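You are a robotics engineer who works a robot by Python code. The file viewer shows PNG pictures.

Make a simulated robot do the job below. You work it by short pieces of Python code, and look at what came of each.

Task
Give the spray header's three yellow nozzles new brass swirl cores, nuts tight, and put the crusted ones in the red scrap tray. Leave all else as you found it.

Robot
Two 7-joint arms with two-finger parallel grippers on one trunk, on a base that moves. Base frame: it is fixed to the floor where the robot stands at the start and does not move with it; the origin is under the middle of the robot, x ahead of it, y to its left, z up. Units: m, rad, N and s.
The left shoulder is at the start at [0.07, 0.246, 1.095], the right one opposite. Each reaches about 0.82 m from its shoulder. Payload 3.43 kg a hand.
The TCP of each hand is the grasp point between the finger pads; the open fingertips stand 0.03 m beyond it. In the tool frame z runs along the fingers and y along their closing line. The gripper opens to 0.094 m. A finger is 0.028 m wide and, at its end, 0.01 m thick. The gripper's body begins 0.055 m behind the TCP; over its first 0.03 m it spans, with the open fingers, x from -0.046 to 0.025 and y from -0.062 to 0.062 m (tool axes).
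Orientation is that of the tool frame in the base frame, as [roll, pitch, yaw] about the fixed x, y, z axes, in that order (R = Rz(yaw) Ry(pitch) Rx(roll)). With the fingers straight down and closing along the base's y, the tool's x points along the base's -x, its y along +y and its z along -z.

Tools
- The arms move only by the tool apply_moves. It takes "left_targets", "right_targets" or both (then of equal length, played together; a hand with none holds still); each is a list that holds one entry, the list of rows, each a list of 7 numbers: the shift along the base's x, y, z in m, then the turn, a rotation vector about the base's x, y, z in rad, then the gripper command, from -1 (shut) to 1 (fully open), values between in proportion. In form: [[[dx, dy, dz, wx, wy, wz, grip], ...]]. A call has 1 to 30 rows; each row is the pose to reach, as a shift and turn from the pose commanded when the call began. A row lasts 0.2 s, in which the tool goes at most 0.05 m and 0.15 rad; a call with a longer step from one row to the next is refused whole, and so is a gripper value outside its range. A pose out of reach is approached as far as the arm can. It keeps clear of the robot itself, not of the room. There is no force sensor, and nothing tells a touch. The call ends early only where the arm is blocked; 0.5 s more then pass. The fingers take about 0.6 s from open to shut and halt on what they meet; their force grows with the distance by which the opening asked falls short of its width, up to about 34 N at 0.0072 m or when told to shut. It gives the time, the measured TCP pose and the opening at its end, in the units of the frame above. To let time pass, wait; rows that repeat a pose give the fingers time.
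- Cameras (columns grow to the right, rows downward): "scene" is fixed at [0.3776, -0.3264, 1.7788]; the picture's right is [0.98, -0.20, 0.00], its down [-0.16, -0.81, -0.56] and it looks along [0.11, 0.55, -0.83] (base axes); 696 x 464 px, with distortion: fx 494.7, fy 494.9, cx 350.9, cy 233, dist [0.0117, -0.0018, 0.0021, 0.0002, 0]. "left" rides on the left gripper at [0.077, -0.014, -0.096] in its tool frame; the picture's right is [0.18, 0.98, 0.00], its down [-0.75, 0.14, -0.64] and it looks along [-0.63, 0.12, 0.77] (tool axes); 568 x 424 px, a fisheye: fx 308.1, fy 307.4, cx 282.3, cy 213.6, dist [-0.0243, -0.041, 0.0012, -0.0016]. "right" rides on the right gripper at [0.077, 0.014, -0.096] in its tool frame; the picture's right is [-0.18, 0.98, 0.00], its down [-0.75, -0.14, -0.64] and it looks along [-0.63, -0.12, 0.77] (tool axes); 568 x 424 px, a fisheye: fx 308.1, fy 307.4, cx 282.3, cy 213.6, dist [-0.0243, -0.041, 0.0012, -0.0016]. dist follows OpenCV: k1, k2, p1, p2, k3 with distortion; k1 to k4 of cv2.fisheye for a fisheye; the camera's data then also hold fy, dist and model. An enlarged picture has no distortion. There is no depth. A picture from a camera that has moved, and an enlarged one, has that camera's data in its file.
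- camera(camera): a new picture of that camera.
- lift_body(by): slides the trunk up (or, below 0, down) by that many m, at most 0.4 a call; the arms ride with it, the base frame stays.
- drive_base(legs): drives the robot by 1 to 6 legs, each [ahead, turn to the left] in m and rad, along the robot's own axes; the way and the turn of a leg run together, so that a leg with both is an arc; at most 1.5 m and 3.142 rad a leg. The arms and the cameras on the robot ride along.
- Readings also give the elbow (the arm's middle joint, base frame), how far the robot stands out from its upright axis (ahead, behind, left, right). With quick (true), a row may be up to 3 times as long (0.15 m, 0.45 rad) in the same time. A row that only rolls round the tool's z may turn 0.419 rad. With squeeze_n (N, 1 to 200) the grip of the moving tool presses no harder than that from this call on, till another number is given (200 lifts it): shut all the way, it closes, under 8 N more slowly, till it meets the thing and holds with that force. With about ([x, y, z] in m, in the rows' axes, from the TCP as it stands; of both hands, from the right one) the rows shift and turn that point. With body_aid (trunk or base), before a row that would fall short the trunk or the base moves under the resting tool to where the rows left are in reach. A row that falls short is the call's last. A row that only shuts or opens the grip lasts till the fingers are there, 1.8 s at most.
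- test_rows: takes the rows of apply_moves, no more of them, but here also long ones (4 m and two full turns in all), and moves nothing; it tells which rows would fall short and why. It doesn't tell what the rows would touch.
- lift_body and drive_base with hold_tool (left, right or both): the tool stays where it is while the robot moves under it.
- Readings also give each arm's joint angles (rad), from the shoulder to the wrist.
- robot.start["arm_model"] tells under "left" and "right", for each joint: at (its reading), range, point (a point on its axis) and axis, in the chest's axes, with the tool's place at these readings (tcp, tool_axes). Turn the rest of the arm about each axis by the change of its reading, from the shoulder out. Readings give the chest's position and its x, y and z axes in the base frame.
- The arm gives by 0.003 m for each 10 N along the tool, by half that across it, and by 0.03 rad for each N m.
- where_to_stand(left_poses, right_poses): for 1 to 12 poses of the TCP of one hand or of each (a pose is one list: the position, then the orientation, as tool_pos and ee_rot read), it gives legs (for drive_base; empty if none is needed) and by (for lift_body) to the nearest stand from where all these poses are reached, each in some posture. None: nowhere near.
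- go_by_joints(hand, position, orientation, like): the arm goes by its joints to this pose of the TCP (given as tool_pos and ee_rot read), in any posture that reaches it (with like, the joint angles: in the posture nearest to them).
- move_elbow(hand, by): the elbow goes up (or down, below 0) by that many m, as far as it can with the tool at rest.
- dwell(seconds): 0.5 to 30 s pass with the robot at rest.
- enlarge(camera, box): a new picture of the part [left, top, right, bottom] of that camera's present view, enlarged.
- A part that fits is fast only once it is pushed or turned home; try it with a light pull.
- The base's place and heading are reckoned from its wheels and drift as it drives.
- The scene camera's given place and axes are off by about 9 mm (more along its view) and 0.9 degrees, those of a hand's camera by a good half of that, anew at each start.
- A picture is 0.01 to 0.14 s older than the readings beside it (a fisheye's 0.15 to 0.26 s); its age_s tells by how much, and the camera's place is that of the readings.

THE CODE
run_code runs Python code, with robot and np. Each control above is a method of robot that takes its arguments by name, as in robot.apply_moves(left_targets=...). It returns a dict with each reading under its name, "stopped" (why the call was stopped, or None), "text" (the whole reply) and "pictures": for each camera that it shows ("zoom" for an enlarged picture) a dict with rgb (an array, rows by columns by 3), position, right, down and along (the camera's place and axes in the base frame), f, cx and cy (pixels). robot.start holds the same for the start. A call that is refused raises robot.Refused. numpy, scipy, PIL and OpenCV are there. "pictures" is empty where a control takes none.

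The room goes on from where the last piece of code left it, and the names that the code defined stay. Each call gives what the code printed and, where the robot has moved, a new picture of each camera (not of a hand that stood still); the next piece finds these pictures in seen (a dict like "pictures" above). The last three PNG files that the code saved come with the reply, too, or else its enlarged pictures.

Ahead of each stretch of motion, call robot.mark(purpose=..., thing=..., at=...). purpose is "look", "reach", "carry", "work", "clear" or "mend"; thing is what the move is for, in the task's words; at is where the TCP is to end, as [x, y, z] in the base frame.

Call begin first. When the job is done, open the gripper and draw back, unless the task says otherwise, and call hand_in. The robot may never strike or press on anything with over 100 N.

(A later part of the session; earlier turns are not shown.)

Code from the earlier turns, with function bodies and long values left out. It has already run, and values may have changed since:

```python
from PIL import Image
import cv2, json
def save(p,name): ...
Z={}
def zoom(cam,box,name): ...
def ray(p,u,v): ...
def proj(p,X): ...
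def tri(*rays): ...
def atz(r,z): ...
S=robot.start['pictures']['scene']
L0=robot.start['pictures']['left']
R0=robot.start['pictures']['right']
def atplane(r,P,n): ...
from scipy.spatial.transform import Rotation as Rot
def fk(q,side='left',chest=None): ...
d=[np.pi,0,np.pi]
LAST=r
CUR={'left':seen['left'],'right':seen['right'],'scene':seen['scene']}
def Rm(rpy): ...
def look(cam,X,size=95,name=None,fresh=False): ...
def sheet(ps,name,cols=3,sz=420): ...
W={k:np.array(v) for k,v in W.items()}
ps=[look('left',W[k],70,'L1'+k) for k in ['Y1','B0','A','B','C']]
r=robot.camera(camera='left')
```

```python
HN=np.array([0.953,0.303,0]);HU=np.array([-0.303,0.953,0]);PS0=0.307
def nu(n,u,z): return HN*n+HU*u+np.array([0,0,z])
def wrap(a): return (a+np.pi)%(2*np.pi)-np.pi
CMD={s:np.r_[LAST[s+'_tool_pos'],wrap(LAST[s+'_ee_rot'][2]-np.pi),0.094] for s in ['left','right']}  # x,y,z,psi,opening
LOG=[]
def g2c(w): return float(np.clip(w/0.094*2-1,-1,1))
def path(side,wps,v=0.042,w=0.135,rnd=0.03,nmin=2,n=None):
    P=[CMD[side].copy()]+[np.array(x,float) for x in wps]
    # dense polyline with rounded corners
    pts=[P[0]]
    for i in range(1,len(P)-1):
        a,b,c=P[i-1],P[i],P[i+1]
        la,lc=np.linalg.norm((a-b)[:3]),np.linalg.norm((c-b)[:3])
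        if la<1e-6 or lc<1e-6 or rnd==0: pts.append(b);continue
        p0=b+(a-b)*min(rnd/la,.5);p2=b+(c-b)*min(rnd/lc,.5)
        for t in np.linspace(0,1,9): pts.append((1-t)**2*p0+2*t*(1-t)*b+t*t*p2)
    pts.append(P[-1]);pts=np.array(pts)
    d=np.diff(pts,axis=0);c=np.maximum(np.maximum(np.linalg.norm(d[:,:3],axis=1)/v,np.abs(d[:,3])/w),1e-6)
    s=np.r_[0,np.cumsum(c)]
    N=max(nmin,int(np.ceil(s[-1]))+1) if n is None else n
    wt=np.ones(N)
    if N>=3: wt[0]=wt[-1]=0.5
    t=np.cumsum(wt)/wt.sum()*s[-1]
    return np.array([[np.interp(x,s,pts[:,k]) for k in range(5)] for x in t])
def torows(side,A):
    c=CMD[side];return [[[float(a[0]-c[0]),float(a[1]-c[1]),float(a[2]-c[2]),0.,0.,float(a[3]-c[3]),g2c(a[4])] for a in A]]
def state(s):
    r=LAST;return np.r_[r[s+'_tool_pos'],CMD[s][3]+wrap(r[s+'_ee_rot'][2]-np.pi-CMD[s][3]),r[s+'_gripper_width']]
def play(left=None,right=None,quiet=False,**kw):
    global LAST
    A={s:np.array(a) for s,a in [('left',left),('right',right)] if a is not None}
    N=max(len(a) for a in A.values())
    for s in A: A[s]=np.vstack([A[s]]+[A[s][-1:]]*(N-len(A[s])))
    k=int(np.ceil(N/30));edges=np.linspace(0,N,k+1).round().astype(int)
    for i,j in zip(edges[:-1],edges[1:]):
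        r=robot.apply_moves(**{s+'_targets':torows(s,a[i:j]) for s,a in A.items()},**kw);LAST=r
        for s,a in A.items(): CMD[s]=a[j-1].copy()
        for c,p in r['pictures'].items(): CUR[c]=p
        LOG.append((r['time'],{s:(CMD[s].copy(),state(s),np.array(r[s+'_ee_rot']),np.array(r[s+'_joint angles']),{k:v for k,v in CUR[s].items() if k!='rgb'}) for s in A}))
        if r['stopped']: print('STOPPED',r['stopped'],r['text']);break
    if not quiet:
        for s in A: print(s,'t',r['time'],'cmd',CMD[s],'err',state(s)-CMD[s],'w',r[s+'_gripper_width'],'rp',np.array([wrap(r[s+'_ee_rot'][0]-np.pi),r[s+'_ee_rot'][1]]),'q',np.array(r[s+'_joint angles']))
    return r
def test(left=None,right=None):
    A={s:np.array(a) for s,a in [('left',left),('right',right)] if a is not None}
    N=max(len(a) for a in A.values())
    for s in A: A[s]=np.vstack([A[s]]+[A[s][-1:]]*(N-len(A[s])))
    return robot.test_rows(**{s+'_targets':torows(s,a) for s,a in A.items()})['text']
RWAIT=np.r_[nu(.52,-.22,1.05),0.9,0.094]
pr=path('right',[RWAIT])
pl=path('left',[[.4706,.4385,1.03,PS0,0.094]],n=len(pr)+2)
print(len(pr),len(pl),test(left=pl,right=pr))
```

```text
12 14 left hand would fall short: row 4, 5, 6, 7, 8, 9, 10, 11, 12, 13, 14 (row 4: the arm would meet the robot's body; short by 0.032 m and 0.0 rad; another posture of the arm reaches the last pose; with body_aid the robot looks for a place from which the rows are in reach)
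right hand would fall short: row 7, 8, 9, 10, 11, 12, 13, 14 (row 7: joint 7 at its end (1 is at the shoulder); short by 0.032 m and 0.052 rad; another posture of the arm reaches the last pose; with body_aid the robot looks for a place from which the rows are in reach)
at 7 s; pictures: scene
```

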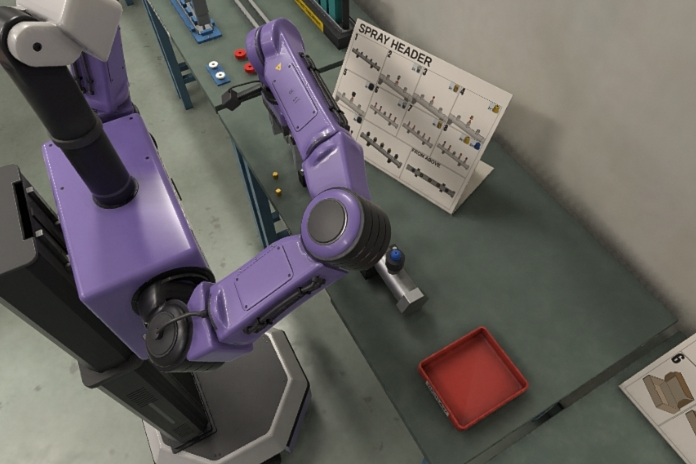

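```python
from scipy.optimize import least_squares
CH=np.array(LAST['chest position']);CA=np.array(LAST['chest axes']).T
def Rpsi(psi): return Rot.from_rotvec([0,0,psi]).as_matrix()@np.diag([-1.,1,-1])
def fkw(q,side):
    p,R,pts=fk(q,side,[0,0,0]);return CA@p+CH,CA@R,pts
def ik(side,X,psi,q0,elz=None):
    rg=np.array(robot.start['arm_model'][side]['range']);q0=np.clip(q0,rg[:,0]+1e-3,rg[:,1]-1e-3)
    lo=rg[:,0].copy();hi=rg[:,1].copy();lo[6]=-9;hi[6]=9
    def f(q):
        p,R,pts=fkw(q,side)
        e=[*(p-X)*10,*Rot.from_matrix(R@Rpsi(psi).T).as_rotvec(),*(q-q0)*0.003]
        if elz is not None: e.append((pts[3][2]-elz)*1)
        return e
    s=least_squares(f,q0,bounds=(lo,hi));p,R,pts=fkw(s.x,side)
    return s.x,round(float(np.linalg.norm(p-X)),4),pts[3]
qL=np.array(LAST['left_joint angles']);qR=np.array(LAST['right_joint angles'])
print(fkw(qL,'left')[0],fkw(qR,'right')[0])
T=dict(Y1h=[.4706,.4385,1.03],Y1=[.4706,.4385,.945],Y3=[.5335,.2495,.945],A=[.352,.449,.865],C=[.49,.83,.865],set=nu(.49,.2,.862))
for elz in [0.2,0.12,0.04,-0.04]:
    print('elz',elz)
    for k,X in T.items(): print('  ',k,*ik('left',np.array(X),PS0,np.array([2.0,0.6,-1.3,1.7,0.3,-1.8,-0.5]),elz))
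for elz in [0.16,0.05]:
  for k,X,ps in [('Y1',[.4706,.4385,.96],PS0),('Y3',[.5335,.2495,.96],PS0),('wait',RWAIT[:3],PS0),('tray',[.65,-.06,.89],PS0)]:
    print('R',k,*ik('right',np.array(X),ps,qR,elz))
```

```text
[0.2421 0.7889 1.1422] [0.404  0.3528 1.108 ]
elz 0.2
   Y1h [ 2.9671 -0.3589  0.196   1.844   0.7121 -1.2855  0.4545] 0.0011 [0.1452 0.139  0.2601]
   Y1 [ 2.826  -0.4014  0.2084  1.9316  0.6743 -0.9878  0.3209] 0.0002 [0.1794 0.1273 0.2422]
   Y3 [ 2.5088 -0.4014  0.6542  1.4156  0.1908 -1.1758  1.1413] 0.0 [0.2423 0.1163 0.1955]
   A [ 2.8856 -0.4014  0.2917  2.3908  0.8277 -0.5489 -0.0885] 0.0002 [0.164  0.1251 0.2476]
   C [ 2.1601  0.3471 -0.2247  1.1537  0.3035 -1.1173 -0.1048] 0.0008 [0.3104 0.3508 0.1262]
   set [ 2.4018  0.0685  0.7677  2.1047 -0.6801 -0.8194  1.5656] 0.0 [0.2813 0.2454 0.2002]
elz 0.12
   Y1h [ 2.9671 -0.4014  0.1684  1.8349  0.7731 -1.3162  0.4264] 0.0016 [0.1446 0.1284 0.2556]
   Y1 [ 2.8217 -0.4014  0.2068  1.9267  0.6742 -0.9948  0.3245] 0.0005 [0.1805 0.1273 0.2418]
   Y3 [ 2.0395 -0.0426  1.1791  1.4145 -0.5741 -1.5265  1.7304] 0.0 [0.3321 0.2064 0.1202]
   A [ 2.8823 -0.4014  0.2899  2.388   0.8257 -0.5524 -0.0857] 0.0006 [0.1648 0.1251 0.2473]
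   C [ 2.1104  0.2365 -0.3802  1.1311  0.5661 -1.1611 -0.2142] 0.0 [0.3233 0.3246 0.1199]
   set [ 2.0646  0.3361  1.0244  2.1046 -0.9752 -1.2223  1.9083] 0.0 [0.3253 0.3177 0.1201]
elz 0.04
   Y1h [ 2.9671 -0.4014  0.1687  1.8349  0.7726 -1.3161  0.4269] 0.0016 [0.1446 0.1283 0.2556]
   Y1 [ 2.8174 -0.4014  0.2052  1.9216  0.6742 -1.002   0.3283] 0.0009 [0.1815 0.1274 0.2413]
   Y3 [ 1.7133  0.0296  1.5304  1.4145 -0.8176 -1.893   1.9914] 0.0 [0.3574 0.225  0.0402]
   A [ 2.879  -0.4014  0.288   2.385   0.8237 -0.5561 -0.0829] 0.0009 [0.1656 0.1252 0.247 ]
   C [ 1.7503 -0.1444 -1.1502  1.1311  1.6856 -1.5478 -0.4441] 0.0 [0.3578 0.2312 0.0401]
   set [ 1.7489  0.4652  1.2882  2.1046 -1.0705 -1.5701  2.0792] 0.0 [0.3386 0.3505 0.0401]
elz -0.04
   Y1h [ 2.9671 -0.4014  0.1689  1.8348  0.772  -1.316   0.4274] 0.0016 [0.1446 0.1283 0.2556]
   Y1 [ 2.8129 -0.4014  0.2035  1.9164  0.6742 -1.0095  0.3321] 0.0012 [0.1826 0.1274 0.2408]
   Y3 [ 1.4029 -0.0102  1.8641  1.4145 -0.9387 -2.3148  2.2254] 0.0 [ 0.3565  0.2147 -0.0397]
   A [ 2.8756 -0.4014  0.286   2.382   0.8217 -0.5599 -0.0801] 0.0013 [0.1665 0.1252 0.2467]
   C [ 1.4206 -0.1946 -1.6868  1.1312  2.3668 -1.9319 -0.297 ] 0.0 [ 0.357   0.219  -0.0398]
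   set [ 1.4208  0.5068  1.571   2.1047 -1.1014 -1.9176  2.2202] 0.0 [ 0.3345  0.3607 -0.0398]
R Y1 [ 2.2211 -0.1243  1.0269  1.4082  1.9764  1.4064 -2.3664] 0.0 [ 0.3054 -0.1854  0.1599]
R Y3 [ 2.2864  0.5166  0.9472  1.9078  1.701   1.4286 -2.4619] 0.0 [ 0.2802 -0.3686  0.1599]
R wait [ 2.9671  1.4313  0.5431  2.022   0.9676  2.384  -3.5027] 0.002 [ 0.1046 -0.5311  0.0501]
R tray [ 2.677   0.8382  0.0026  1.7915  1.8927  1.1356 -3.2532] 0.0 [ 0.1832 -0.4617  0.1599]
R Y1 [ 1.7474  0.019   1.5374  1.4082  1.1349  1.9095 -2.3739] 0.0 [ 0.3556 -0.2223  0.05  ]
R Y3 [ 1.7855  0.6715  1.4943  1.9078  1.1334  1.9093 -2.5303] 0.0 [ 0.3098 -0.4035  0.05  ]
R wait [ 2.9671  1.482   0.5695  2.0409  0.924   2.4057 -3.5145] 0.0002 [ 0.1018 -0.5335  0.0366]
R tray [ 2.3744  1.3036  0.6108  1.7914  1.2364  1.6274 -3.2563] 0.0 [ 0.1518 -0.5213  0.0499]
at 7 s; pictures: none, as the robot has not moved
```

```python
like=np.array([1.75,0.6,1.5,1.9,-0.9,-1.9,-0.5])
for elz in [0.12,0.08]:
    qg,e,el=ik('left',np.array([.4706,.4385,1.04]),PS0-2.2,like,elz);print(qg,e,el)
for t in np.linspace(0,1,9):
    p,R,pts=fkw(qL+(qg-qL)*t,'left');print(round(t,2),p,R[:,2],pts[3])
for k,X in T.items(): print('  ',k,*ik('left',np.array(X),PS0,np.r_[qg[:6],2],0.06))
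RWAIT=np.r_[nu(.56,-.21,1.02),-0.3,0.05]
pr=path('right',[np.r_[nu(.52,0.0,1.08),0.05,0.07],RWAIT],rnd=.1)
print(len(pr),test(right=pr))
```

```text
[ 2.0972  0.6459  1.3689  1.848  -0.5159 -1.9234 -0.4133] 0.0 [0.2879 0.3972 0.12  ]
[ 1.8978  0.6604  1.5906  1.848  -0.5337 -2.1158 -0.2582] 0.0 [0.3035 0.4003 0.08  ]
0.0 [0.2421 0.7889 1.1422] [ 0.0006 -0.0003 -1.    ] [0.1396 0.2325 0.2824]
0.12 [0.2923 0.7393 1.0612] [-0.2993 -0.1348 -0.9446] [0.1825 0.2545 0.2684]
0.25 [0.3221 0.68   0.9975] [-0.5393 -0.1388 -0.8306] [0.22   0.2747 0.2479]
0.38 [0.3419 0.6179 0.9539] [-0.6739 -0.0488 -0.7372] [0.2512 0.2939 0.2228]
0.5 [0.3596 0.5574 0.9306] [-0.6946  0.0694 -0.7161] [0.2754 0.3129 0.1951]
0.62 [0.3807 0.5026 0.928 ] [-0.6164  0.1501 -0.773 ] [0.2928 0.3326 0.1661]
0.75 [0.4073 0.4592 0.9465] [-0.4616  0.156  -0.8733] [0.3033 0.3537 0.1368]
0.88 [0.4386 0.4351 0.9851] [-0.2501  0.0919 -0.9638] [0.3069 0.3763 0.1079]
1.0 [0.4706 0.4385 1.04  ] [ 0. -0. -1.] [0.3035 0.4003 0.08  ]
   Y1h [ 1.8044  0.6622  1.6675  1.8614 -0.5627 -2.1718  1.993 ] 0.0 [0.3091 0.4009 0.06  ]
   Y1 [ 1.8404  0.6814  1.3955  1.9339 -0.8117 -1.8057  1.7953] 0.0 [0.3058 0.4058 0.06  ]
   Y3 [ 1.7911  0.0232  1.4469  1.4145 -0.7716 -1.8002  1.9341] 0.0 [0.3539 0.2234 0.06  ]
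   A [ 1.9476  0.9075  1.0663  2.3922 -1.1207 -1.5061  1.8666] 0.0 [0.26   0.4583 0.06  ]
   C [ 1.987   0.8833  0.7065  1.1307 -0.6635 -1.4555  0.4691] 0.0 [0.2607 0.4577 0.0598]
   set [ 1.8281  0.4419  1.2208  2.1047 -1.0544 -1.4855  2.042 ] 0.0 [0.3371 0.3447 0.06  ]
12 every row is in reach
at 7 s; pictures: scene
```

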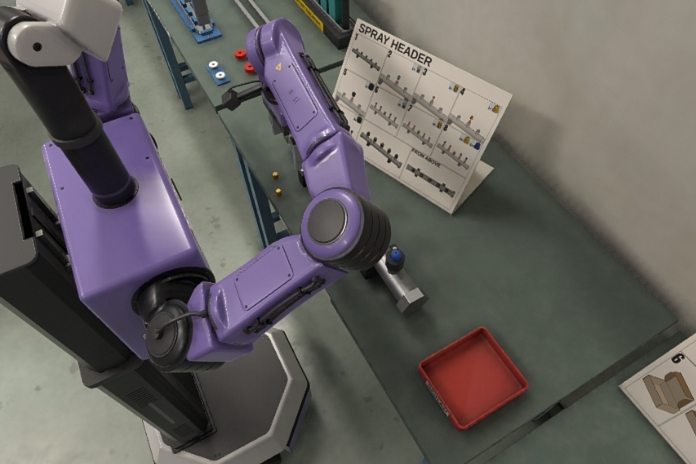

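```python
for X in [[.4706,.4385,1.04],[.4706,.4385,1.10],[.45,.47,1.12],[.47,.44,1.14]]:
  for elz in [0.24,0.2,0.16]:
    qg,e,el=ik('left',np.array(X),PS0-1.8,np.array([2.3,0.4,1.1,1.9,-0.4,-1.6,-0.5]),elz)
    F=[fkw(qL+(qg-qL)*t,'left') for t in np.linspace(0,1,21)]
    print(X,elz,qg,e,el,'minz',round(min(f[0][2] for f in F),3),'tilt',round(np.degrees(np.arccos(-max(f[1][2,2] for f in F)))))
```

```text
[0.4706, 0.4385, 1.04] 0.24 [ 2.675   0.3328  0.7001  1.8481 -0.1914 -1.3956 -0.5805] 0.0 [0.216  0.3226 0.2399] minz 1.004 tilt 17
[0.4706, 0.4385, 1.04] 0.2 [ 2.4857  0.497   0.9279  1.8481 -0.3676 -1.5696 -0.3469] 0.0 [0.2461 0.3633 0.2   ] minz 0.977 tilt 25
[0.4706, 0.4385, 1.04] 0.16 [ 2.2948  0.5937  1.1471  1.848  -0.4635 -1.7436 -0.1701] 0.0 [0.2691 0.3857 0.16  ] minz 0.957 tilt 32
[0.4706, 0.4385, 1.1] 0.24 [ 2.6908  0.3845  0.8016  1.7466 -0.1062 -1.6307 -0.4795] 0.0 [0.2089 0.3349 0.24  ] minz 1.034 tilt 18
[0.4706, 0.4385, 1.1] 0.2 [ 2.4841  0.5235  1.0592  1.7466 -0.2507 -1.8073 -0.2456] 0.0 [0.2425 0.3684 0.2   ] minz 1.005 tilt 26
[0.4706, 0.4385, 1.1] 0.16 [ 2.2761  0.5958  1.3064  1.7466 -0.3241 -1.9919 -0.05  ] 0.0 [0.2696 0.3849 0.16  ] minz 0.982 tilt 33
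[0.45, 0.47, 1.12] 0.24 [ 2.7668  0.4818  0.7652  1.7904 -0.0853 -1.7107 -0.4881] 0.0 [0.1872 0.3621 0.24  ] minz 1.042 tilt 19
[0.45, 0.47, 1.12] 0.2 [ 2.5569  0.6247  1.0316  1.7904 -0.2049 -1.8895 -0.2525] 0.0 [0.2204 0.3948 0.2   ] minz 1.014 tilt 27
[0.45, 0.47, 1.12] 0.16 [ 2.3334  0.7006  1.2997  1.7904 -0.2584 -2.0796 -0.0458] 0.0 [0.2487 0.4109 0.1601] minz 0.992 tilt 34
[0.47, 0.44, 1.14] 0.24 [ 2.6933  0.4016  0.8661  1.6613 -0.0374 -1.7902 -0.4107] 0.0 [0.2065 0.3385 0.24  ] minz 1.052 tilt 19
[0.47, 0.44, 1.14] 0.2 [ 2.4744  0.5259  1.1487  1.6612 -0.1652 -1.9751 -0.1653] 0.0 [0.2428 0.368  0.2   ] minz 1.022 tilt 27
[0.47, 0.44, 1.14] 0.16 [ 2.2564  0.581   1.417   1.6612 -0.2192 -2.1761  0.0544] 0.0 [0.2726 0.3805 0.1601] minz 0.999 tilt 34
at 7 s; pictures: none, as the robot has not moved
```

```python
robot.mark(purpose='clear',thing='right hand out of the way, by the red scrap tray',at=RWAIT[:3].tolist())
play(right=pr)
X=np.array([.4706,.4385,1.07]);ps=PS0-1.9
qg,e,el=ik('left',X,ps,np.array([2.6,0.4,0.8,1.9,-0.2,-1.5,-0.5]),0.245)
F=[fkw(qL+(qg-qL)*t,'left') for t in np.linspace(0,1,11)]
print(qg,[f[0] for f in F[5:9]])
def joints(side,X,ps,like):
    global LAST
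    r=robot.go_by_joints(hand=side,position=[float(x) for x in X],orientation=[float(np.pi),0.0,float(wrap(ps+np.pi))],like=[float(x) for x in like]);LAST=r
    CMD[side]=np.r_[X,ps,CMD[side][4]];print(r['text']);return r
robot.mark(purpose='reach',thing='nut of the first yellow nozzle',at=X.tolist())
r=joints('left',X,ps,qg)
```

```text
right t 10.5 cmd [ 0.5973 -0.0304  1.02   -0.3     0.05  ] err [ 0.0019 -0.0032 -0.0012 -0.0036 -0.0002] w 0.0498 rp [ 0.0016 -0.001 ] q [ 2.386  1.403  1.028  1.951  1.004  2.208 -2.782]
[ 2.7107  0.3371  0.7185  1.8019 -0.1228 -1.4913 -0.6661] [array([0.3926, 0.6446, 1.031 ]), array([0.4146, 0.6052, 1.0246]), array([0.4337, 0.5639, 1.0249]), array([0.4497, 0.5217, 1.0324])]
time: 13.4
left_tool_pos: [0.4699, 0.4388, 1.0699]
left_ee_rot: [-3.139, -0.003, 1.547]
left_gripper_width: 0.0938
left_joint angles: [2.716, 0.33, 0.71, 1.798, -0.113, -1.494, -0.675]
left_elbow: [0.1755, 0.5761, 1.3406]
right_tool_pos: [0.5993, -0.0333, 1.0189]
right_ee_rot: [-3.14, -0.001, 2.838]
right_gripper_width: 0.0498
right_joint angles: [2.386, 1.401, 1.028, 1.95, 1.004, 2.21, -2.784]
right_elbow: [0.3602, -0.2575, 1.1388]
trunk travel left (down, up): [-0.675, 0.165]
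robot x, y, heading: [0.0784, 0.2106, 0.304]
stands out: [0.51, 0.272, 0.394, 0.596]
chest position: [0.0754, 0.2084, 1.0939]
chest axes: [[0.954, 0.2997, -0.0001], [-0.2997, 0.954, 0.0001], [0.0001, 0.0, 1.0]]
at 13 s; pictures: scene, right, left
```

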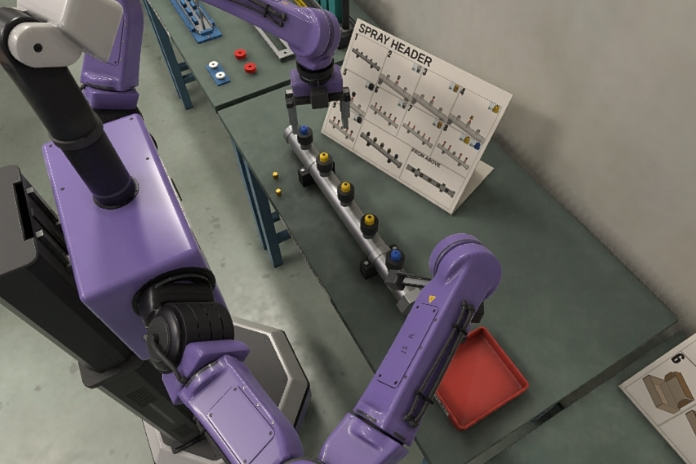

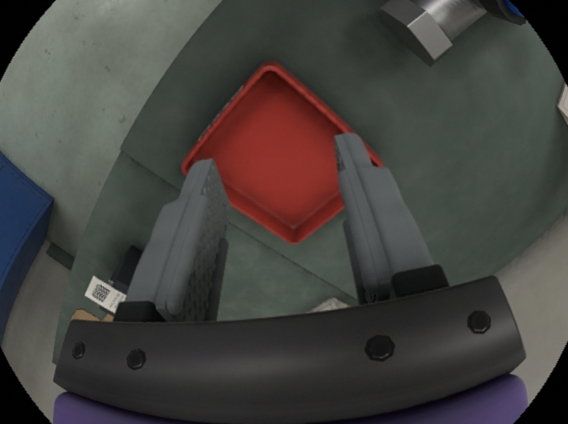

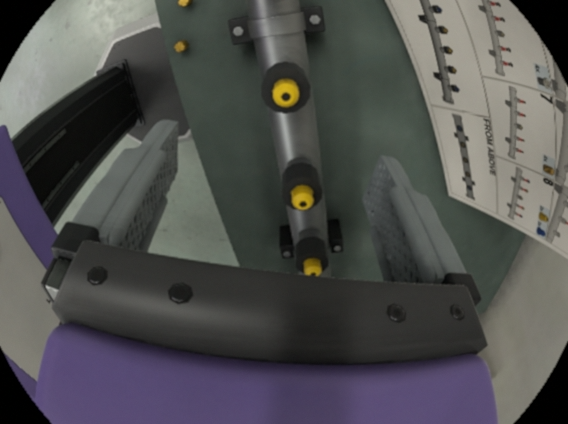

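```python
from scipy import ndimage as ndi
CUR.update(seen)
def orifice(p,X,col='y'):
    im=p['rgb'].astype(float);R_,G_,B_=im[...,0],im[...,1],im[...,2]
    m=((R_-B_>45)&(G_-B_>30)) if col=='y' else ((B_-R_>30)&(B_-G_>15))
    m=ndi.binary_opening(m,iterations=1)
    holes=ndi.binary_fill_holes(m)&~m
    lab,n=ndi.label(holes);uv=proj(p,X);best=None
    for i in range(1,n+1):
        a=(lab==i)
        if a.sum()<30: continue
        c=np.array(ndi.center_of_mass(a))[::-1];d=np.linalg.norm(c-uv)
        if best is None or d<best[0]: best=(d,c,a.sum())
    return None if best is None else best[1]
def mark(p,uv,c=(255,0,0)):
    im=p['rgb'].copy() if isinstance(p,dict) else p
    if uv is not None: cv2.drawMarker(im,tuple(int(round(x)) for x in uv),c,cv2.MARKER_CROSS,14,1)
    return im
OBS=[] # (picture, name, uv)
def obs_tips(cam,keys,tag,size=70):
    ims=[]
    for k in keys:
        p=look(cam,W[k],size,tag+k);uv=orifice(p,W[k],'y' if k[0]=='Y' else 'b')
        if uv is not None: OBS.append((p,k,uv,tag))
        print(k,uv,proj(p,W[k]));ims.append(mark(p,uv))
    return ims
ims=obs_tips('left',['Y1','Y2','Y3'],'L2')
for k,col in [('R1Y1','y'),('R1Y2','y'),('R1B0','b'),('L1Y1','y'),('L1B0','b')]:
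    uv=orifice(Z[k],W[k[2:]],col);print(k,uv)
    if uv is not None: OBS.append((Z[k],k[2:],uv,k[:2]))
    ims.append(mark(Z[k],uv))
sheet(ims,'a.png',4,320)
def tool2w(side,x): return np.array(LAST[side+'_tool_pos'])+Rm(LAST[side+'_ee_rot'])@np.array(x)
pa=look('left',tool2w('left',[0,-.047,.022]),110,'FLa');pb=look('left',tool2w('left',[0,.047,.022]),110,'FLb')
def fmark(p,side,y):
    im=p['rgb'].copy()
    im=np.clip(im.astype(float)*1.6,0,255).astype(np.uint8)
    for x in [-.014,.014]:
        for z in [0.03,0.0]: im=mark(im,proj(p,tool2w(side,[x,y,z])))
    return im
Image.fromarray(np.hstack([fmark(pa,'left',-.0469),fmark(pb,'left',.0469)])).save('b.png')
save(look('left',W['A'],70,'L2A'),'c.png')
```

```text
Y1 [313.2932 211.606 ] [285.     301.8083]
Y2 [303.6381 224.9871] [283.9885 286.2978]
Y3 None [272.5508 274.9879]
R1Y1 [308.6247 306.9712]
R1Y2 [302.5254 320.7802]
R1B0 [290.0322 300.5563]
L1Y1 [161.0926 288.2716]
L1B0 [365.3929 306.6607]
at 13 s; pictures: a.png, b.png, c.png
```

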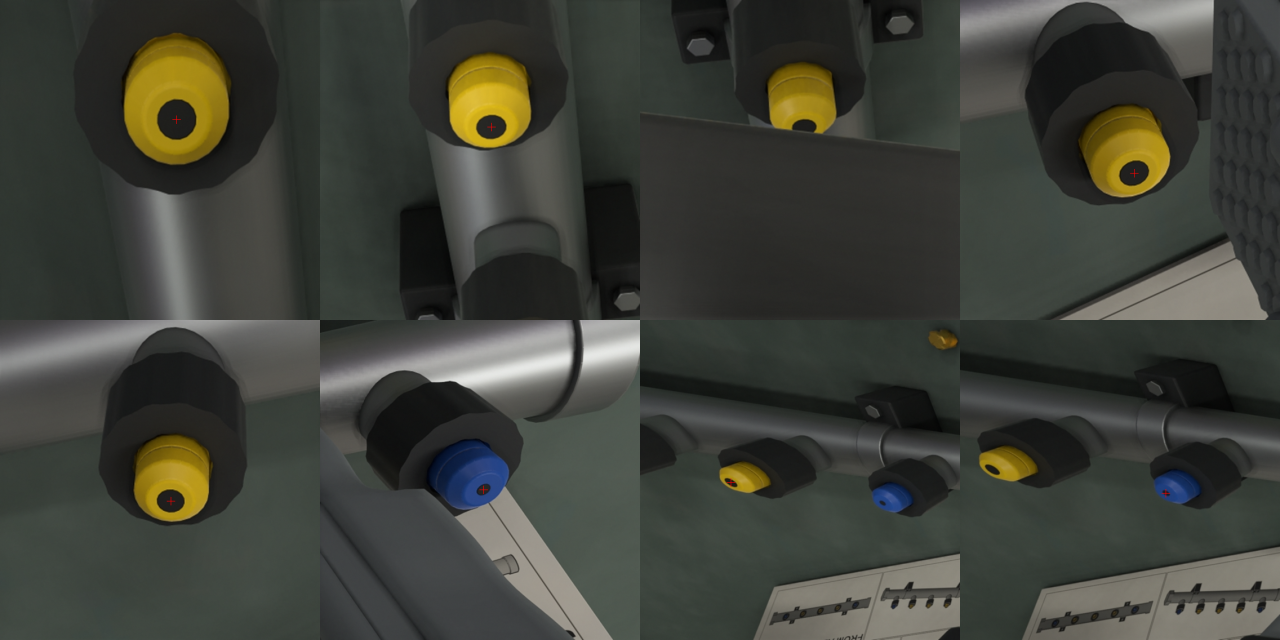

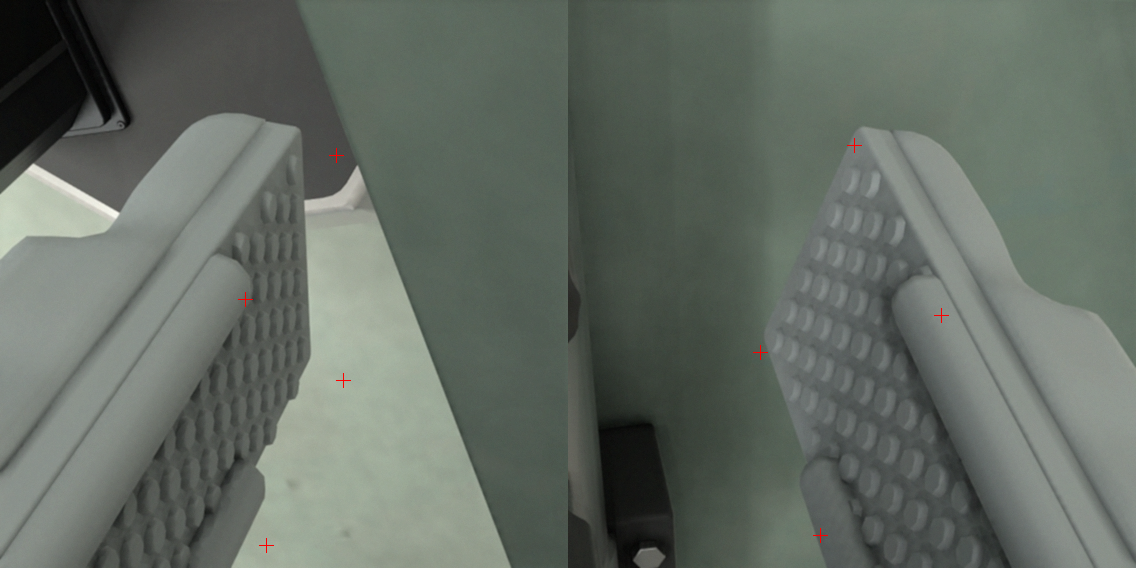

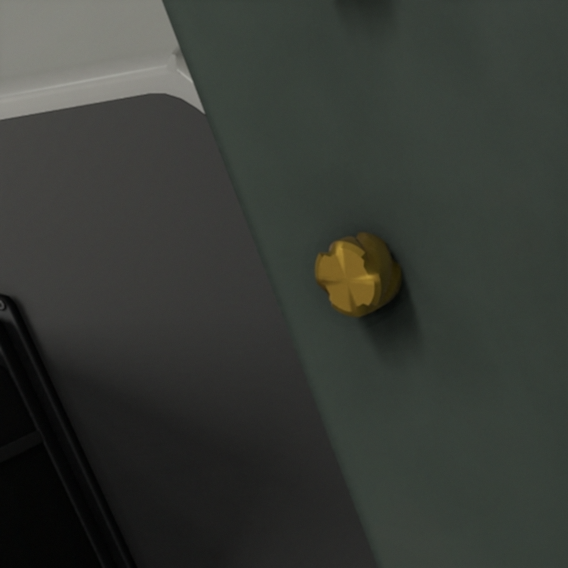

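```python
print(LOG[-1][1]['right'][4]['position'],CUR['right']['position'],LOG[-1][1]['right'][4]['along'],CUR['right']['along'])
def camR(p): 
    return Rot.from_matrix(np.array([p['right'],p['down'],p['along']]).T).as_matrix()
NOM={}
for s,sg in [('left',1),('right',-1)]:
    rt=np.array([0.185*sg,0.9827,0]);al=np.array([-0.6314,0.1192*sg,0.7662])
    NOM[s]=(np.array([0.0768,-0.0137*sg,-0.0962]),Rot.from_matrix(np.array([rt,np.cross(al,rt),al]).T).as_matrix())
def toolpose(p):
    s=p['side'];Rc=camR(p)@NOM[s][1].T;pc=p['position']-Rc@NOM[s][0]
    Rr=Rm(p['tr']);R=Rot.from_matrix([Rc,Rr]).mean().as_matrix()
    return (pc+p['tp'])/2,R,pc-p['tp']
def nrm(p,uv): return np.array([(uv[0]-p['cx'])/p['f'],(uv[1]-p['cy'])/p['f']])
FING=[('left',nrm(Z['FLa'],(300,126)),1,-1,.0938),('left',nrm(Z['FLa'],(311,358)),-1,-1,.0938),('left',nrm(Z['FLb'],(292,126)),1,1,.0938),('left',nrm(Z['FLb'],(195,338)),-1,1,.0938),
('right',nrm(Z['fr1'],(345,125)),1,-1,.094),('right',nrm(Z['fr1'],(406,248)),-1,-1,.094),('right',nrm(Z['fr2'],(90,188)),1,1,.094),('right',nrm(Z['fr2'],(83,312)),-1,1,.094)]
k=568/420
OBS+= [(Z['L2A'],'A',np.array([347,279.]),'L2'),(Z['R1A'],'A',np.array([186,663-420.])*k,'R1'),(Z['R1A'],'B',np.array([366,678-420.])*k,'R1'),(Z['R1C'],'C',np.array([1018-840,634-420.])*k,'R1'),
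 (Z['L1B'],'A',np.array([185,632-420.])*k,'L1'),(Z['L1B'],'B',np.array([293,682-420.])*k,'L1'),(Z['L1C'],'C',np.array([646-420,609-420.])*k,'L1')]
MNT={s:(NOM[s][0].copy(),NOM[s][1].copy()) for s in NOM}
def bundle(verbose=True):
    names=sorted(set(o[1] for o in OBS));tags=sorted(set(o[3] for o in OBS))
    TP={o[3]:toolpose(o[0]) for o in OBS}
    n0=15;x0=np.r_[np.zeros(n0),np.concatenate([W[k] for k in names]),np.zeros(6*len(tags))]
    def unpack(x):
        M={s:(NOM[s][0]+x[6*i:6*i+3],Rot.from_rotvec(x[6*i+3:6*i+6]).as_matrix()@NOM[s][1]) for i,s in enumerate(['left','right'])}
        P={k:x[n0+3*i:n0+3*i+3] for i,k in enumerate(names)};o=n0+3*len(names)
        D={t:x[o+6*i:o+6*i+6] for i,t in enumerate(tags)};return M,P,D
    def f(x,show=False):
        M,P,D=unpack(x);e=[]
        TT={t:(TP[t][0]+D[t][:3],Rot.from_rotvec(D[t][3:]).as_matrix()@TP[t][1]) for t in tags}
        for p,k,uv,t in OBS:
            s=p['side'];tp,R=TT[t];c=M[s][1].T@(R.T@(P[k]-tp)-M[s][0]);m=np.r_[nrm(p,uv),1]
            r=np.cross(c/np.linalg.norm(c),m/np.linalg.norm(m));e+=list(r/0.0007)
            if show: print(t,k,round(np.linalg.norm(r)*np.linalg.norm(c)*1000,2),end=' | ')
        for s,m,sx,sy,w in FING:
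            X=np.array([sx*(.0137+x[12]),sy*(w/2+.001+x[13]),.03+x[14]]);c=M[s][1].T@(X-M[s][0]);m=np.r_[m,1]
            r=np.cross(c/np.linalg.norm(c),m/np.linalg.norm(m));e+=list(r/0.0015)
            if show: print('f',s[0],round(np.linalg.norm(r)*np.linalg.norm(c)*1000,2),end=' | ')
        for i in (0,6): e+=list(x[i:i+3]/.004)+list(x[i+3:i+6]/.008)
        e+=[x[12]/.0006,x[13]/.0008,x[14]/.0004]
        for t in tags: e+=list(D[t][:3]/.0005)+list(D[t][3:]/.001)
        for k in names: e+=list((P[k]-W[k])/.05)
        for grp in (['Y1','Y2','Y3','B0','B4'],['A','B','C']):
            g=[k for k in grp if k in names]
            for a,b in zip(g[:-1],g[1:]): e.append((P[a][2]-P[b][2])/.0002)
        return np.array(e)
    s=least_squares(f,x0,x_scale=1e-3);M,P,D=unpack(s.x)
    sd=np.sqrt(np.diag(np.linalg.inv(s.jac.T@s.jac)))
    if verbose:
        f(s.x,True);print('\ncost',s.cost);print('mount mm/mrad',s.x[:15]*1000,'sd',sd[:15]*1000)
        for i,k in enumerate(names): print(k,P[k],sd[n0+3*i:n0+3*i+3]*1000)
    MNT.update(M);W.update({k:v.copy() for k,v in P.items()});return D
D=bundle()
for t in ['L1Y1','R1Y1','L2Y1']: print(toolpose(Z[t])[2])
```

```text
[0.3251 0.3408 1.2048] [0.5306 0.0018 1.1163] [ 0.6363  0.0755 -0.7677] [ 0.5669 -0.3014 -0.7666]
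L2 Y1 0.08 | L2 Y2 0.05 | R1 Y1 0.21 | R1 Y2 0.07 | R1 B0 0.04 | L1 Y1 0.24 | L1 B0 0.11 | L2 A 0.04 | R1 A 0.12 | R1 B 0.16 | R1 C 0.27 | L1 A 0.19 | L1 B 0.27 | L1 C 0.22 | f l 0.19 | f l 0.14 | f l 0.24 | f l 0.08 | f r 0.32 | f r 0.5 | f r 0.38 | f r 0.46 | 
cost 21.298879642515075
mount mm/mrad [-3.2049  0.9128 -2.0899 -4.292   2.2799 -9.002  -5.3502  2.1935 10.9059
 -1.6654  3.9333 15.0673  0.4792  1.1299 -0.0902] sd [0.7292 0.5492 1.0492 2.5692 2.1922 1.8964 0.8358 0.4652 0.9345 2.3242
 3.1871 1.8269 0.15   0.4061 0.3964]
A [0.3571 0.4538 0.837 ] [0.5648 0.4406 1.4022]
B [0.3552 0.5089 0.837 ] [0.6155 0.4847 1.4007]
B0 [0.4408 0.5385 0.9526] [0.5535 0.5157 1.1204]
C [0.4876 0.8376 0.837 ] [1.1583 1.1751 1.4242]
Y1 [0.4741 0.444  0.9525] [0.5442 0.4493 1.1142]
Y2 [0.5068 0.349  0.9525] [0.713  0.5774 1.1107]
[0.0009 0.0001 0.0006]
[-0.0007 -0.0022  0.    ]
[ 0.0004 -0.0013  0.0006]
at 13 s; pictures: none, as the robot has not moved
```

```python
def cor(p,D=None):
    s=p['side'];tp,R,_=toolpose(p)
    if D is not None: tp=tp+D[:3];R=Rot.from_rotvec(D[3:]).as_matrix()@R
    C=R@MNT[s][1];q=dict(p);q.update(position=tp+R@MNT[s][0],right=C[:,0],down=C[:,1],along=C[:,2]);return q
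def circ(im,p,c,r,col=(255,0,0),n=48,sc=1):
    for t in np.linspace(0,2*np.pi,n,endpoint=False):
        uv=proj(p,np.array(c)+r*np.array([np.cos(t),np.sin(t),0]))*sc
        cv2.circle(im,(int(round(uv[0])),int(round(uv[1]))),1,col,-1)
    return im
def br(p,g=0.65): return (255*(p['rgb']/255.)**g).astype(np.uint8)
ims=[]
for k in ['R1Y2','R1Y1','L2Y2','L1Y1']:
    p=cor(Z[k],D[k[:2]]);im=br(p);c=W[k[2:]]
    circ(im,p,c+[0,0,-.015],.018);circ(im,p,c+[0,0,-.040],.018,(0,255,0));circ(im,p,c+[0,0,-.006],.009,(0,0,255));ims.append(im)
sheet(ims,'a.png',2,568)
ims=[]
for k in ['L1C','L2A','R1A','R1C']:
    p=cor(Z[k],D[k[:2]]);c=W[k[2:]];uv=proj(p,c+[0,0,-.008]);x0,y0=int(uv[0])-71,int(uv[1])-71
    im=cv2.resize(br(p)[y0:y0+142,x0:x0+142],None,fx=4,fy=4,interpolation=cv2.INTER_CUBIC);p=dict(p,f=p['f']*4,cx=(p['cx']-x0+.5)*4-.5,cy=(p['cy']-y0+.5)*4-.5)
    circ(im,p,c,.006,n=24);circ(im,p,c+[0,0,-.018],.006,(0,255,0),n=24);ims.append(im)
sheet(ims,'b.png',2,568)
```

```text
at 13 s; pictures: a.png, b.png
```

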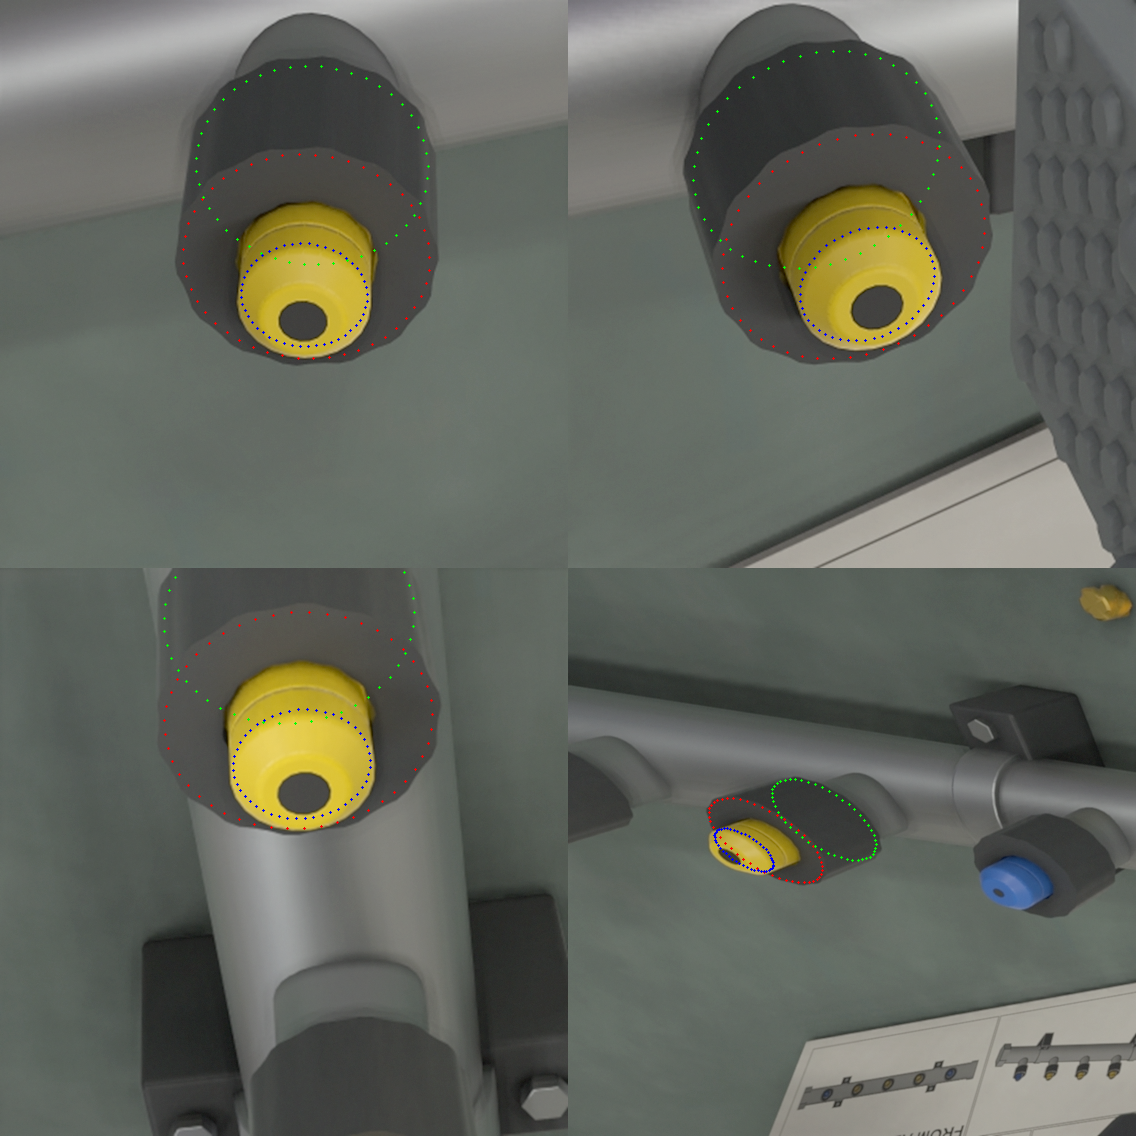

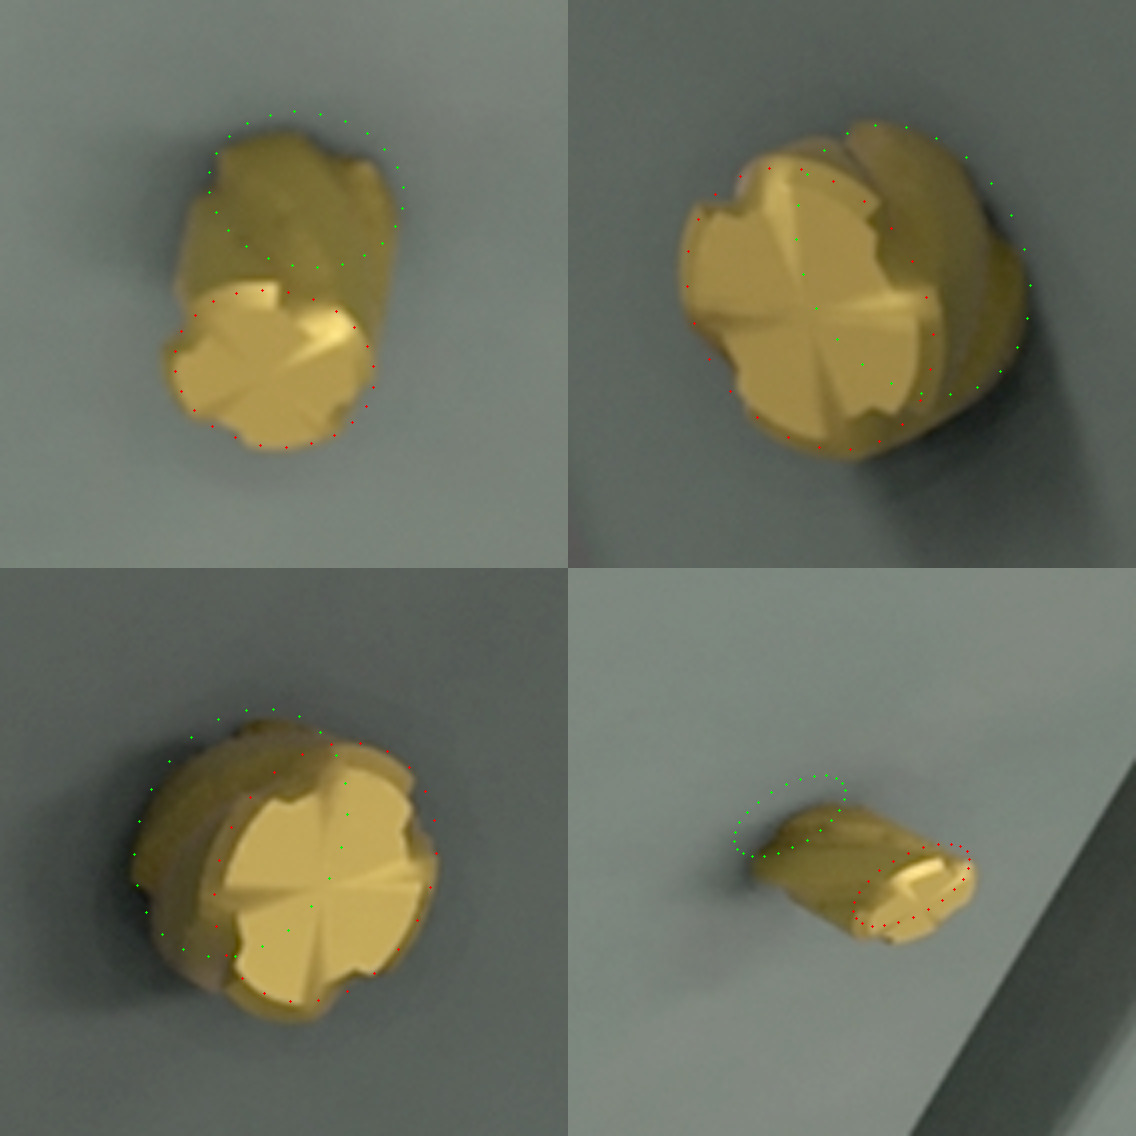

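```python
Y=W['Y1']
pl=path('left',[[Y[0],Y[1],0.990,-3.55,0.058]])
print(len(pl),test(left=pl))
robot.mark(purpose='reach',thing='nut of the first yellow nozzle',at=[Y[0],Y[1],0.9465])
play(left=pl)
def fresh(cam): CUR[cam]=robot.camera(camera=cam)['pictures'][cam]
fresh('left')
ims=obs_tips('left',['Y1'],'L3',80)
D=bundle();sheet(ims,'a.png',1,568)
print(toolpose(Z['L3Y1']))
```

```text
16 every row is in reach
left t 17.4 cmd [ 0.4741  0.444   0.99   -3.55    0.058 ] err [-0.0006  0.0001 -0.0007  0.0034  0.    ] w 0.058 rp [0.0046 0.    ] q [ 2.213  0.606  1.105  1.89  -0.606 -1.634 -2.253]
Y1 [259.7337 201.4946] [281.3163 291.4401]
L2 Y1 0.06 | L2 Y2 0.07 | R1 Y1 0.18 | R1 Y2 0.09 | R1 B0 0.05 | L1 Y1 0.3 | L1 B0 0.11 | L2 A 0.06 | R1 A 0.09 | R1 B 0.16 | R1 C 0.29 | L1 A 0.17 | L1 B 0.25 | L1 C 0.21 | L3 Y1 0.03 | f l 0.17 | f l 0.18 | f l 0.19 | f l 0.05 | f r 0.29 | f r 0.53 | f r 0.36 | f r 0.47 | 
cost 23.733126399596088
mount mm/mrad [-3.782   0.8375 -1.3738 -5.5204  3.1544 -9.18   -5.8551  2.2511 11.6126
 -0.7429  4.3739 15.8161  0.388   0.8306 -0.1023] sd [0.6673 0.5272 0.9787 2.4144 2.1549 1.7977 0.7779 0.4576 0.8742 2.2638
 3.081  1.7921 0.1417 0.3752 0.3963]
A [0.3577 0.4536 0.8347] [0.5017 0.3852 1.0202]
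B [0.3558 0.5087 0.8347] [0.5584 0.4384 1.0175]
B0 [0.4416 0.5385 0.9508] [0.4297 0.4502 0.8204]
C [0.4887 0.8383 0.8347] [1.0499 1.0552 1.0402]
Y1 [0.475  0.4437 0.9506] [0.3699 0.3339 0.7949]
Y2 [0.5078 0.3483 0.9508] [0.5408 0.4793 0.8048]
(array([0.4741, 0.4441, 0.9895]), array([[ 0.9184, -0.3956,  0.0005],
       [-0.3956, -0.9184,  0.0034],
       [-0.0009, -0.0034, -1.    ]]), array([0.0013, 0.0001, 0.0003]))
at 17 s; pictures: scene, left, a.png
```

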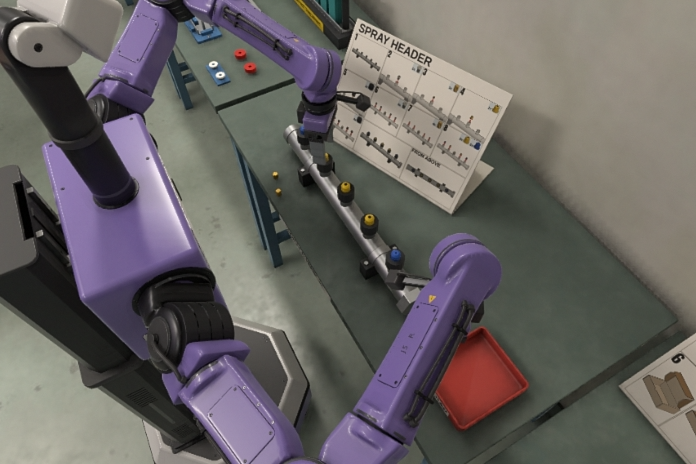

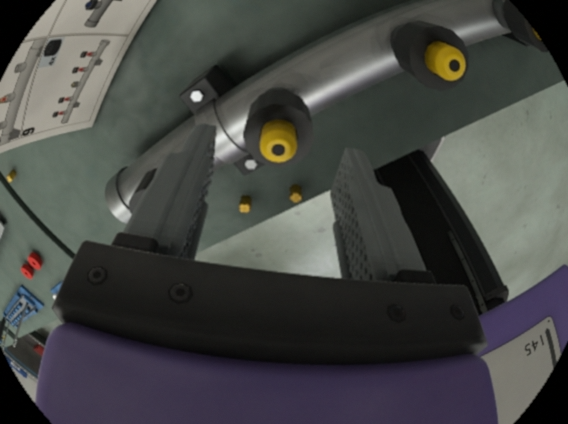

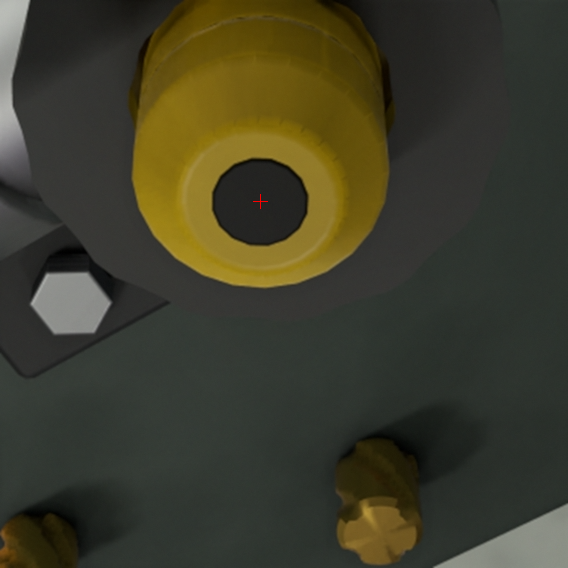

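```python
def lookc(cam,X,size=70,name=None):
    # aim with the corrected camera
    p=dict(CUR[cam]);
    if cam!='scene':
        p.update(side=cam,tp=np.array(LAST[cam+'_tool_pos']),tr=np.array(LAST[cam+'_ee_rot']));p=cor(p)
    old=CUR[cam];CUR[cam]=p
    try: q=look(cam,X,size,name)
    finally: CUR[cam]=old
    return q
def crop(p,X,half=71,sc=4,g=0.7):
    uv=proj(p,X);x0=int(np.clip(int(uv[0])-half,0,p['rgb'].shape[1]-2*half));y0=int(np.clip(int(uv[1])-half,0,p['rgb'].shape[0]-2*half))
    im=cv2.resize(br(p,g)[y0:y0+2*half,x0:x0+2*half],None,fx=sc,fy=sc,interpolation=cv2.INTER_CUBIC)
    return dict(p,rgb=im,f=p['f']*sc,cx=(p['cx']-x0+.5)*sc-.5,cy=(p['cy']-y0+.5)*sc-.5)
ims=obs_tips('left',['Y2'],'L3',80)
for k in 'ABC':
    p=cor(lookc('left',W[k],70,'L3'+k),D['L3']);q=crop(p,W[k]+[0,0,-.006]);Z['c'+k]=q;im=q['rgb'].copy()
    circ(im,q,W[k],.006,n=24);circ(im,q,W[k]+[0,0,-.016],.006,(0,255,0),n=24);im=mark(im,proj(q,W[k]));ims.append(im);print(proj(q,W[k]))
sheet(ims,'a.png',2,568)
```

```text
Y2 [211.4764 298.704 ] [211.0003 345.5808]
[293.0082 383.7845]
[274.1674 382.6258]
[217.932  321.5559]
at 17 s; pictures: a.png
```

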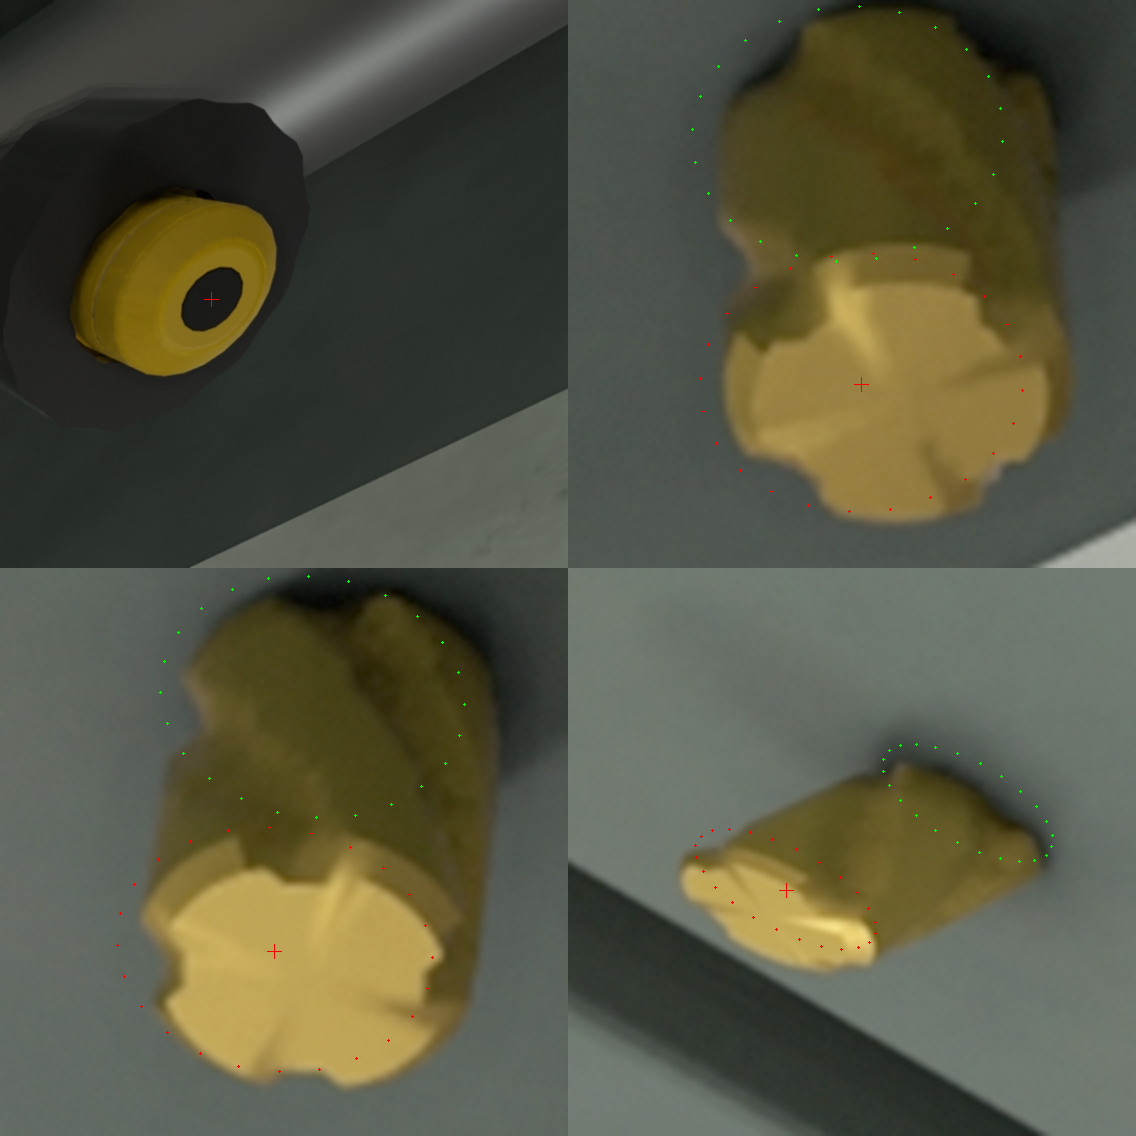

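```python
def addobs(p,k,q,uv,tag):
    m=nrm(q,uv);OBS.append((p,k,m*p['f']+[p['cx'],p['cy']],tag))
for k,uv in dict(A=(899-568,402),B=(301,975-568),C=(778-568,916-568)).items(): addobs(Z['L3'+k],k,Z['c'+k],uv,'L3')
D=bundle();print(D['L3']*1000)
```

```text
L2 Y1 0.18 | L2 Y2 0.34 | R1 Y1 0.2 | R1 Y2 0.12 | R1 B0 0.08 | L1 Y1 0.24 | L1 B0 0.21 | L2 A 0.39 | R1 A 0.23 | R1 B 0.3 | R1 C 0.56 | L1 A 0.36 | L1 B 0.42 | L1 C 0.3 | L3 Y1 0.05 | L3 Y2 0.13 | L3 A 0.41 | L3 B 0.21 | L3 C 0.58 | f l 0.14 | f l 0.18 | f l 0.12 | f l 0.03 | f r 0.3 | f r 0.49 | f r 0.38 | f r 0.43 | 
cost 38.62967654185829
mount mm/mrad [-4.7066  1.4165 -0.2336 -3.443   4.6903 -7.2854 -6.5311  1.8017 12.6369
 -1.9693  4.6291 14.0586  0.2484  0.3453 -0.1237] sd [0.4568 0.3115 0.7957 1.275  1.374  1.5199 0.59   0.3507 0.7737 1.8301
 2.45   1.6403 0.1202 0.2893 0.3962]
A [0.3578 0.4531 0.8352] [0.3952 0.3354 0.9287]
B [0.3558 0.5081 0.8352] [0.4072 0.3576 0.9266]
B0 [0.4416 0.5382 0.9506] [0.3906 0.4107 0.7694]
C [0.4881 0.8374 0.8353] [0.6459 0.749  0.9474]
Y1 [0.4749 0.4436 0.9506] [0.3333 0.3207 0.7463]
Y2 [0.5078 0.3488 0.9505] [0.4365 0.4476 0.7491]
[-0.7165  0.1841 -0.119  -0.9553 -0.2239 -1.9739]
at 17 s; pictures: none, as the robot has not moved
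```

```python
Y=W['Y1'].copy()
def grip(side,w,n=1,**kw):
    a=CMD[side].copy();a[4]=w;return play(**{side:[a]*n},**kw)
pl=path('left',[[Y[0]+.0002,Y[1],0.945,-4.08,0.058]])
a=pl[-1].copy();a[4]=0
pl=np.vstack([pl,pl[-1:],a])
print(len(pl),test(left=pl))
play(left=pl)
fresh('left');p=lookc('left',Y+[0,0,-.02],170,'g1');save(p,'a.png')
```

```text
7 every row is in reach
left t 19.9 cmd [ 0.4751  0.4436  0.945  -4.08    0.    ] err [-0.0003 -0.0007 -0.0008  0.0034  0.0365] w 0.0365 rp [-0.0006  0.002 ] q [ 2.044  0.635  1.169  1.915 -0.761 -1.616 -2.735]
at 20 s; pictures: scene, left, a.png
```

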